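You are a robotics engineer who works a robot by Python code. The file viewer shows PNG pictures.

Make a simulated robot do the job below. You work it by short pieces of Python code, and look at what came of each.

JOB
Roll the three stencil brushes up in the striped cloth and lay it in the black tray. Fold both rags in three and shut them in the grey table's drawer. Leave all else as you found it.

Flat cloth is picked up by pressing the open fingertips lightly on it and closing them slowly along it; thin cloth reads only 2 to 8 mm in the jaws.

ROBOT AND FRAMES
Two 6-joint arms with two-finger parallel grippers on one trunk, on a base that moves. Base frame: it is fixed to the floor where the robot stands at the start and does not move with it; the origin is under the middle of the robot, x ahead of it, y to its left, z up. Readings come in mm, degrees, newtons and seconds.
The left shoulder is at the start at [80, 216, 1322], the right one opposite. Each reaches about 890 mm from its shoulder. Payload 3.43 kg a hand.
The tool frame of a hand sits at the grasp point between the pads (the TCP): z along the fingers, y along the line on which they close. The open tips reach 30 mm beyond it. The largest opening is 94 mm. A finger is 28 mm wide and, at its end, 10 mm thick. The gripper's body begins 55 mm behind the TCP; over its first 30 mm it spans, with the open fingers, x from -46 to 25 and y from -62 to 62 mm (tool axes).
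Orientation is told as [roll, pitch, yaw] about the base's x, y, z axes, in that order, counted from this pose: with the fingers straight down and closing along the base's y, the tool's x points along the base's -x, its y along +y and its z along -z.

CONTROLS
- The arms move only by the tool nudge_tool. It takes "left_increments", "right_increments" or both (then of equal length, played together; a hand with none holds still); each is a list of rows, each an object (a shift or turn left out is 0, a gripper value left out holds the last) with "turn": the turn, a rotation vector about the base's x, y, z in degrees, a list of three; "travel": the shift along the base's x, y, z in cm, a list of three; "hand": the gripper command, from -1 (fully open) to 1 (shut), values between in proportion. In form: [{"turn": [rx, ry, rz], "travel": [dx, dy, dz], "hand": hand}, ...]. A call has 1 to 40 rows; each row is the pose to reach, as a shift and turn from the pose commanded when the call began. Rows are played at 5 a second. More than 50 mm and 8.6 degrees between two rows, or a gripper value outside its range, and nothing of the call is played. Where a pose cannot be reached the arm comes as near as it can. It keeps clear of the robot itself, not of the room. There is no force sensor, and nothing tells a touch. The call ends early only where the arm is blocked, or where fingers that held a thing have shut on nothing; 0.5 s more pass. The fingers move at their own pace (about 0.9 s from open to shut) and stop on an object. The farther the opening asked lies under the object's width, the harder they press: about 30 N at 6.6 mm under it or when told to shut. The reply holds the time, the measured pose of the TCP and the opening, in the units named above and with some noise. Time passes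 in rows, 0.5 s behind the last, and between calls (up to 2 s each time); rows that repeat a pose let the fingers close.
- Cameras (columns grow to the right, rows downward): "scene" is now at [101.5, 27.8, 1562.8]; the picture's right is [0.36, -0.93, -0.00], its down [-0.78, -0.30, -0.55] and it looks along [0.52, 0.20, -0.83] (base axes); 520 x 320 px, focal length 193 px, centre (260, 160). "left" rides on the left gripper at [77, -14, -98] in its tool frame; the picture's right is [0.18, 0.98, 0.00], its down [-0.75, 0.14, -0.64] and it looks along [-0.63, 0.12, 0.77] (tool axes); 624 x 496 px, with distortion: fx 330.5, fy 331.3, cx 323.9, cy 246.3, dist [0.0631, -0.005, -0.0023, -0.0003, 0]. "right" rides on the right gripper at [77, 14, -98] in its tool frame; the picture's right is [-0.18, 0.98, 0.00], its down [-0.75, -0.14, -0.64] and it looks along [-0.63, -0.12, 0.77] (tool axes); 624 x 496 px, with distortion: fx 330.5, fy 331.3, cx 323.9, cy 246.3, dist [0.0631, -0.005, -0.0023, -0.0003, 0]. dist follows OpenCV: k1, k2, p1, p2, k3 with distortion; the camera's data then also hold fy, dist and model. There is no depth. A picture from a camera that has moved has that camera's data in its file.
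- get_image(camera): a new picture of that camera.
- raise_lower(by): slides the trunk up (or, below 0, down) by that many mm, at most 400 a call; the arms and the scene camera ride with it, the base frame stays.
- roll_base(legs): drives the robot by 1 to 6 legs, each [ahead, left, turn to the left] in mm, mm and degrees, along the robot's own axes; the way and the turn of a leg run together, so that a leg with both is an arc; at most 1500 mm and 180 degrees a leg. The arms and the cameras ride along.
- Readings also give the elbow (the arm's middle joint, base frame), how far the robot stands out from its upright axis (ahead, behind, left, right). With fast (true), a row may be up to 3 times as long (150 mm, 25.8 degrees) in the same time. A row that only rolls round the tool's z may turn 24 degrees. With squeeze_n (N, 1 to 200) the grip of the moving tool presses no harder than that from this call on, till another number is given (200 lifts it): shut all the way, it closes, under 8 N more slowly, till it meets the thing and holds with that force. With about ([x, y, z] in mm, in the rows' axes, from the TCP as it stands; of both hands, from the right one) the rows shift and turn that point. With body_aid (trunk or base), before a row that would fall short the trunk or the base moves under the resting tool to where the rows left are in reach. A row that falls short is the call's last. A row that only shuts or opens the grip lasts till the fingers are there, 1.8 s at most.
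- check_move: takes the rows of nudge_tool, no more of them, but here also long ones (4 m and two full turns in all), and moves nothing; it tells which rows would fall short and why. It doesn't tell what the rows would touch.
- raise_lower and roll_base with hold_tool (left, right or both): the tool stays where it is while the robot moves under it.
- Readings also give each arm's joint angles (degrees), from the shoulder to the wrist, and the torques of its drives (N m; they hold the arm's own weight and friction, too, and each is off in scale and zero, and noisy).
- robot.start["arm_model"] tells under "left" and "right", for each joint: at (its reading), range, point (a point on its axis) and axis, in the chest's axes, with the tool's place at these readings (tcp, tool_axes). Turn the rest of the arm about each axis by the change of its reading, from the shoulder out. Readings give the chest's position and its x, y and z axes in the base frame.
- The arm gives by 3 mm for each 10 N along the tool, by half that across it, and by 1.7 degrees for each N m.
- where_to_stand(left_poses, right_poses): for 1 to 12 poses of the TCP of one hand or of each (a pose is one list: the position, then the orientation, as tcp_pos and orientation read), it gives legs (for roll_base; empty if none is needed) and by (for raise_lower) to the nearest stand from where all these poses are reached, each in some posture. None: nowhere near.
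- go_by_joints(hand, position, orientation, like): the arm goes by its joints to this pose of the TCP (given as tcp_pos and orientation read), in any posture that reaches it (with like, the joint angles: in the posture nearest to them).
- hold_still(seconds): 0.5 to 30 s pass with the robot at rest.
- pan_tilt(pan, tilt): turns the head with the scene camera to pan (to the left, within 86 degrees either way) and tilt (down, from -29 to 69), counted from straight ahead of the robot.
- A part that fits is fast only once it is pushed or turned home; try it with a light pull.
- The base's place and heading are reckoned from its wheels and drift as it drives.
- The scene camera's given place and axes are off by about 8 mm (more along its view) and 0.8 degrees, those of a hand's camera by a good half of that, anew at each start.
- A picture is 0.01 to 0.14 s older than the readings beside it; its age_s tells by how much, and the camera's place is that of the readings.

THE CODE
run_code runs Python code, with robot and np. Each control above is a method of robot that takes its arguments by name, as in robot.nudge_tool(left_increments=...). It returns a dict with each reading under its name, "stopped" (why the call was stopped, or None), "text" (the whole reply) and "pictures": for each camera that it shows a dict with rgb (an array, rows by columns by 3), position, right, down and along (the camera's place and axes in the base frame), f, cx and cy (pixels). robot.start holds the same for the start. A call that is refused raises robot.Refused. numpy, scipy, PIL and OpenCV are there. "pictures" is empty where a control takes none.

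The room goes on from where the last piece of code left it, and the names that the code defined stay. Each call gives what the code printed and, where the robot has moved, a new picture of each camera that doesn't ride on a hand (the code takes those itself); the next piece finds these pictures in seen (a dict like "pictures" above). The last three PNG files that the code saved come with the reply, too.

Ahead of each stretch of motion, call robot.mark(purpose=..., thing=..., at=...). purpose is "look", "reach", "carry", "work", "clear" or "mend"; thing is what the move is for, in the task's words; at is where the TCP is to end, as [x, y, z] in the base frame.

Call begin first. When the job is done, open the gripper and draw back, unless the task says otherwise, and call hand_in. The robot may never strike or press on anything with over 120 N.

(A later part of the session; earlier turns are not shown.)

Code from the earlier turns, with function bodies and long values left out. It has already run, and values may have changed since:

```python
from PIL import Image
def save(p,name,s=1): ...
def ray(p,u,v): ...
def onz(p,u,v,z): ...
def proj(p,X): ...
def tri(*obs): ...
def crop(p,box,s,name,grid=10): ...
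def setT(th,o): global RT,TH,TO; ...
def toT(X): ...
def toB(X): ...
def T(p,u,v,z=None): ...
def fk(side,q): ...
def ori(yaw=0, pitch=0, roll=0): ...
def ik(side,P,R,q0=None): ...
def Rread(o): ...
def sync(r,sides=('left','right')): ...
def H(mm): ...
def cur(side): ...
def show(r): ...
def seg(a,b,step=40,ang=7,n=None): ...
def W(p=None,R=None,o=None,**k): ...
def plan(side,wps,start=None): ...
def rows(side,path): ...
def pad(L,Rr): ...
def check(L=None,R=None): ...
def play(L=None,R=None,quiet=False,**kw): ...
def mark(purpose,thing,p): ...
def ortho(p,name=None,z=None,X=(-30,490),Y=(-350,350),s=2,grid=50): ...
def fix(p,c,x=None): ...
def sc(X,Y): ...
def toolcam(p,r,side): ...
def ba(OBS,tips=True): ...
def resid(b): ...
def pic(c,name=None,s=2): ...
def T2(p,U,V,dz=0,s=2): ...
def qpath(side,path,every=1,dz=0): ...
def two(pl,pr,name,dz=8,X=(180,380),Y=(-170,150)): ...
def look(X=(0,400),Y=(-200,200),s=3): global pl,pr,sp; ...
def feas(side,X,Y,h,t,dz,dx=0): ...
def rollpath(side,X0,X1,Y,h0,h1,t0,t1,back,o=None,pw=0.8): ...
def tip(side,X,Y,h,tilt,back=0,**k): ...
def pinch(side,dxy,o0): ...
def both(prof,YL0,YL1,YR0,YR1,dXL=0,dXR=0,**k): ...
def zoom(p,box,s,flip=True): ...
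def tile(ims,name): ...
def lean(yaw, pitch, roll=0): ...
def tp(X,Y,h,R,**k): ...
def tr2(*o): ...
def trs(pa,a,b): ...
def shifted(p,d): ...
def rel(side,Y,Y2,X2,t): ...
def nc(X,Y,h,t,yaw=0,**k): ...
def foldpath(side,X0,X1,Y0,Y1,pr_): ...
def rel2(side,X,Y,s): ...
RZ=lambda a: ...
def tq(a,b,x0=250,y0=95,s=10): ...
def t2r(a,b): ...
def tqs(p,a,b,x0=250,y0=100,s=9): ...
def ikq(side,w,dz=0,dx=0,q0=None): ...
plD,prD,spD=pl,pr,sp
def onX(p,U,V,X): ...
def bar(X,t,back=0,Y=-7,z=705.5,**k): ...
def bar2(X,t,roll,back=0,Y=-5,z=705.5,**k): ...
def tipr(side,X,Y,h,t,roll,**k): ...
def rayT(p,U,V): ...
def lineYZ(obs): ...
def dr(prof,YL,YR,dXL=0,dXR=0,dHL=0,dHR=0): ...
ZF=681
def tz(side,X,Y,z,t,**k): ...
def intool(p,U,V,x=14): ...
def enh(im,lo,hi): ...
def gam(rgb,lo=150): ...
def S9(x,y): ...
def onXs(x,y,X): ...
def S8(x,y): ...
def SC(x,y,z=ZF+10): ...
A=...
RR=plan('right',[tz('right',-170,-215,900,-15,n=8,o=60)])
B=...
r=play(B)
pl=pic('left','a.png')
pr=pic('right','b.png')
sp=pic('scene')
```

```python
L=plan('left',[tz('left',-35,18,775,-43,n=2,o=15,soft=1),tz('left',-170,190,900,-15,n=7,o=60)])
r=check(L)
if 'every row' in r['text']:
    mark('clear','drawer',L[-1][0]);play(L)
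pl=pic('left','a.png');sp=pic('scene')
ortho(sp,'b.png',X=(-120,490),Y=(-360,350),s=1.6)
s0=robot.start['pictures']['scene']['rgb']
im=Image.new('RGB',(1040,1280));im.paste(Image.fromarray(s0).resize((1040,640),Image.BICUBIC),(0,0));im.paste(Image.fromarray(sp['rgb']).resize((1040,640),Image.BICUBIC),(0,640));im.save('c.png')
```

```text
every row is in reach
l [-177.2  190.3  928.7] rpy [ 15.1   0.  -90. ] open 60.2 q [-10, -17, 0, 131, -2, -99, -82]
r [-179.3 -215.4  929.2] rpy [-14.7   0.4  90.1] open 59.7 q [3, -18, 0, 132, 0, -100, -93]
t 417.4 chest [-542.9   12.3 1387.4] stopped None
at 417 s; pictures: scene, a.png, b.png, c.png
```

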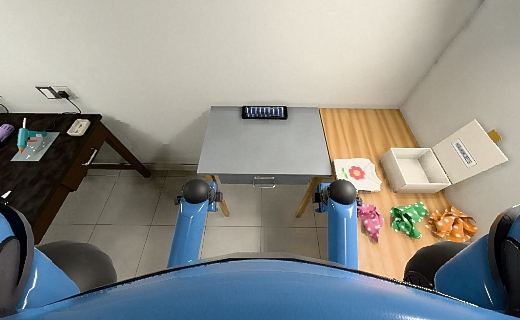

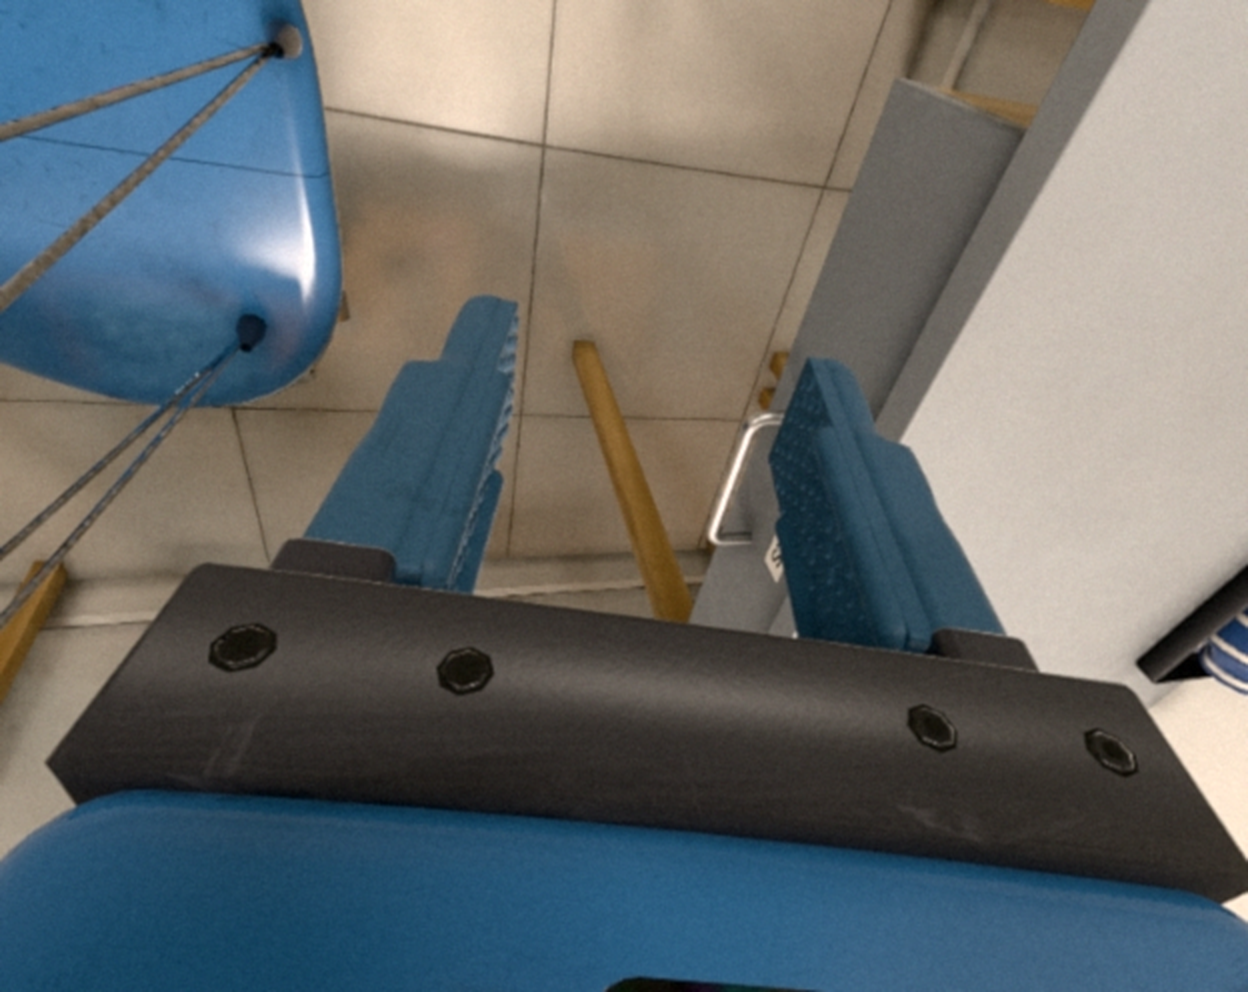

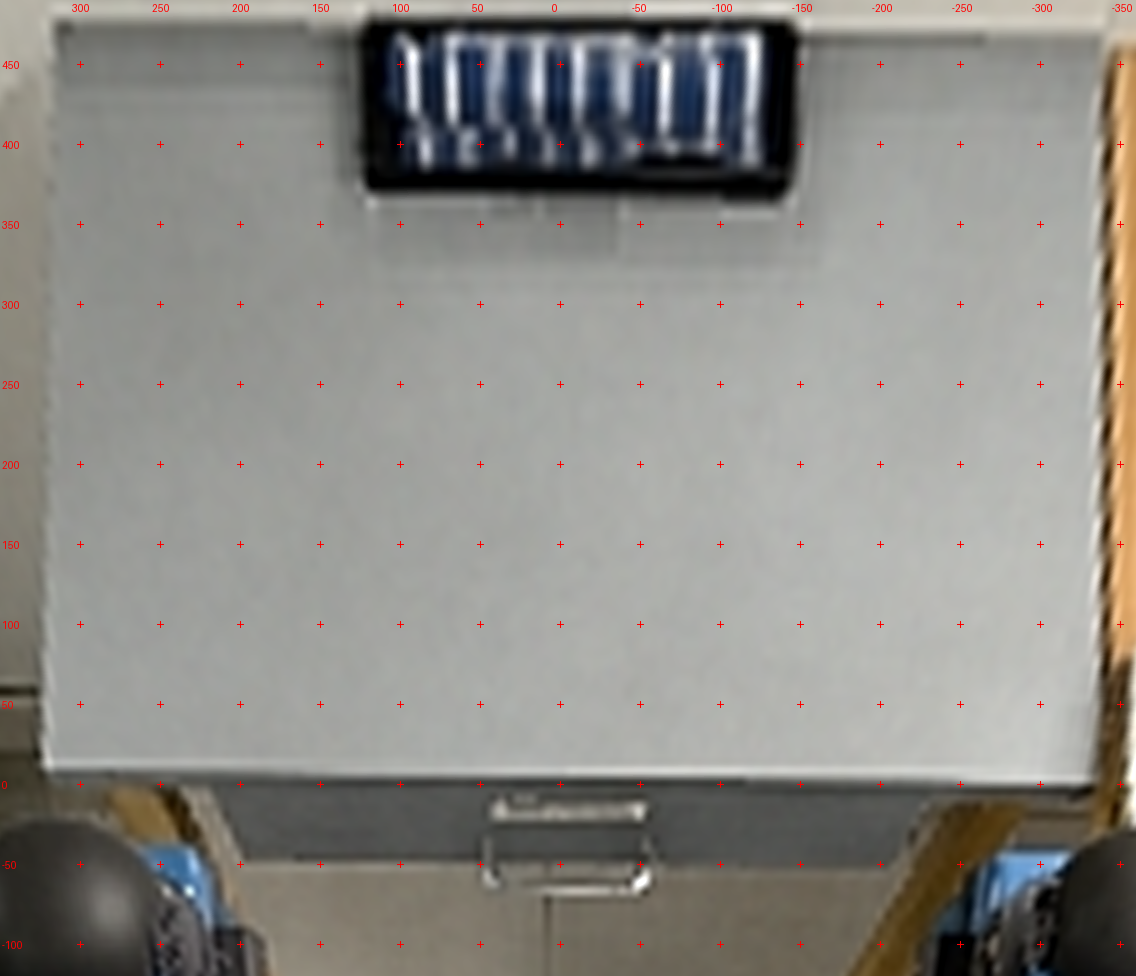

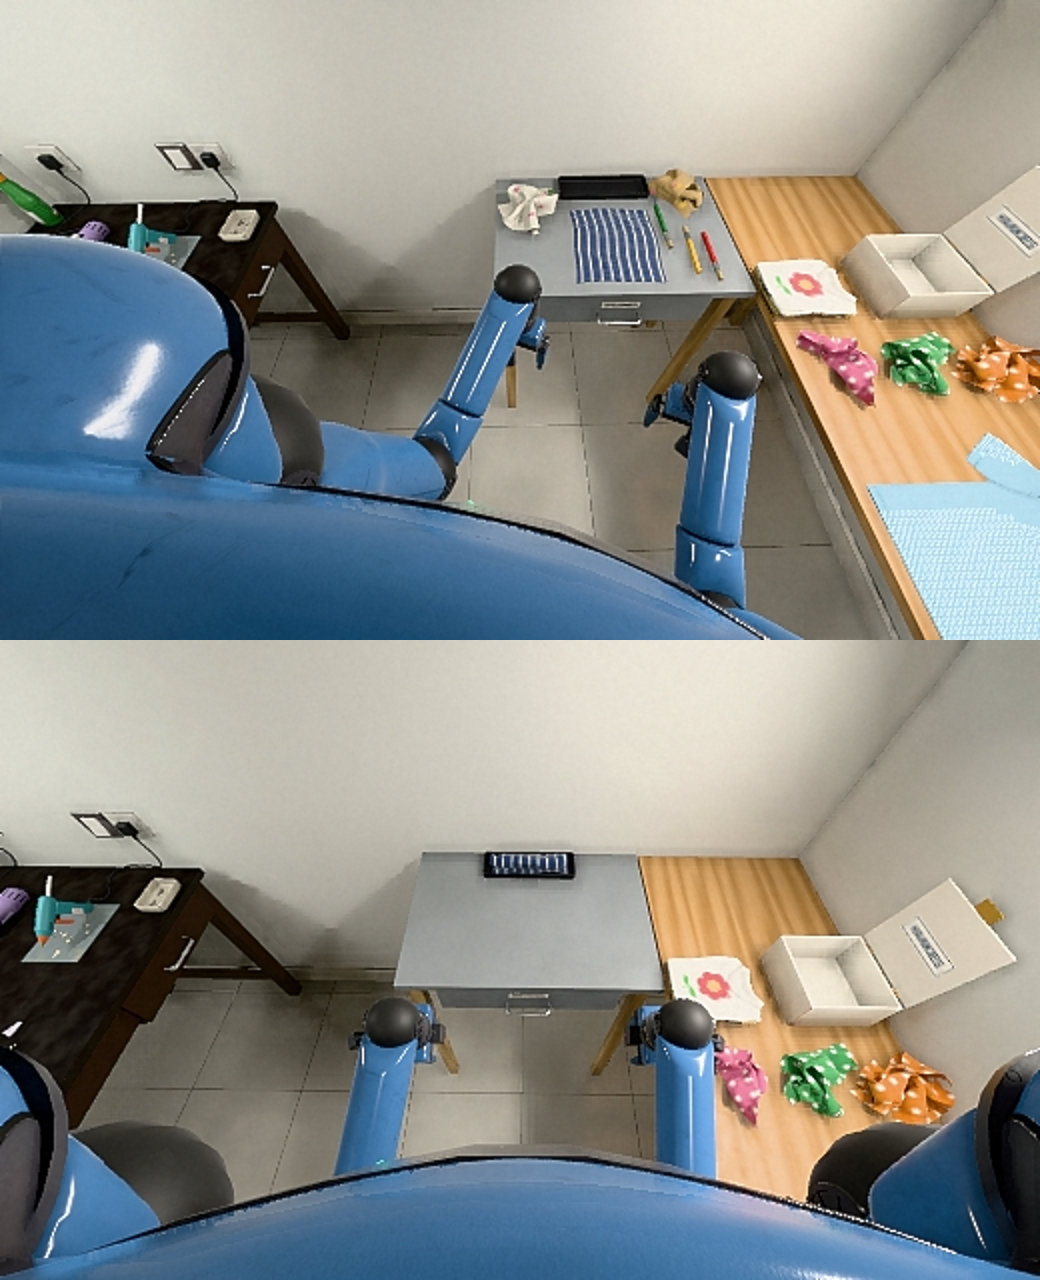

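Request:
hand_in()

```text
Handed in.
```

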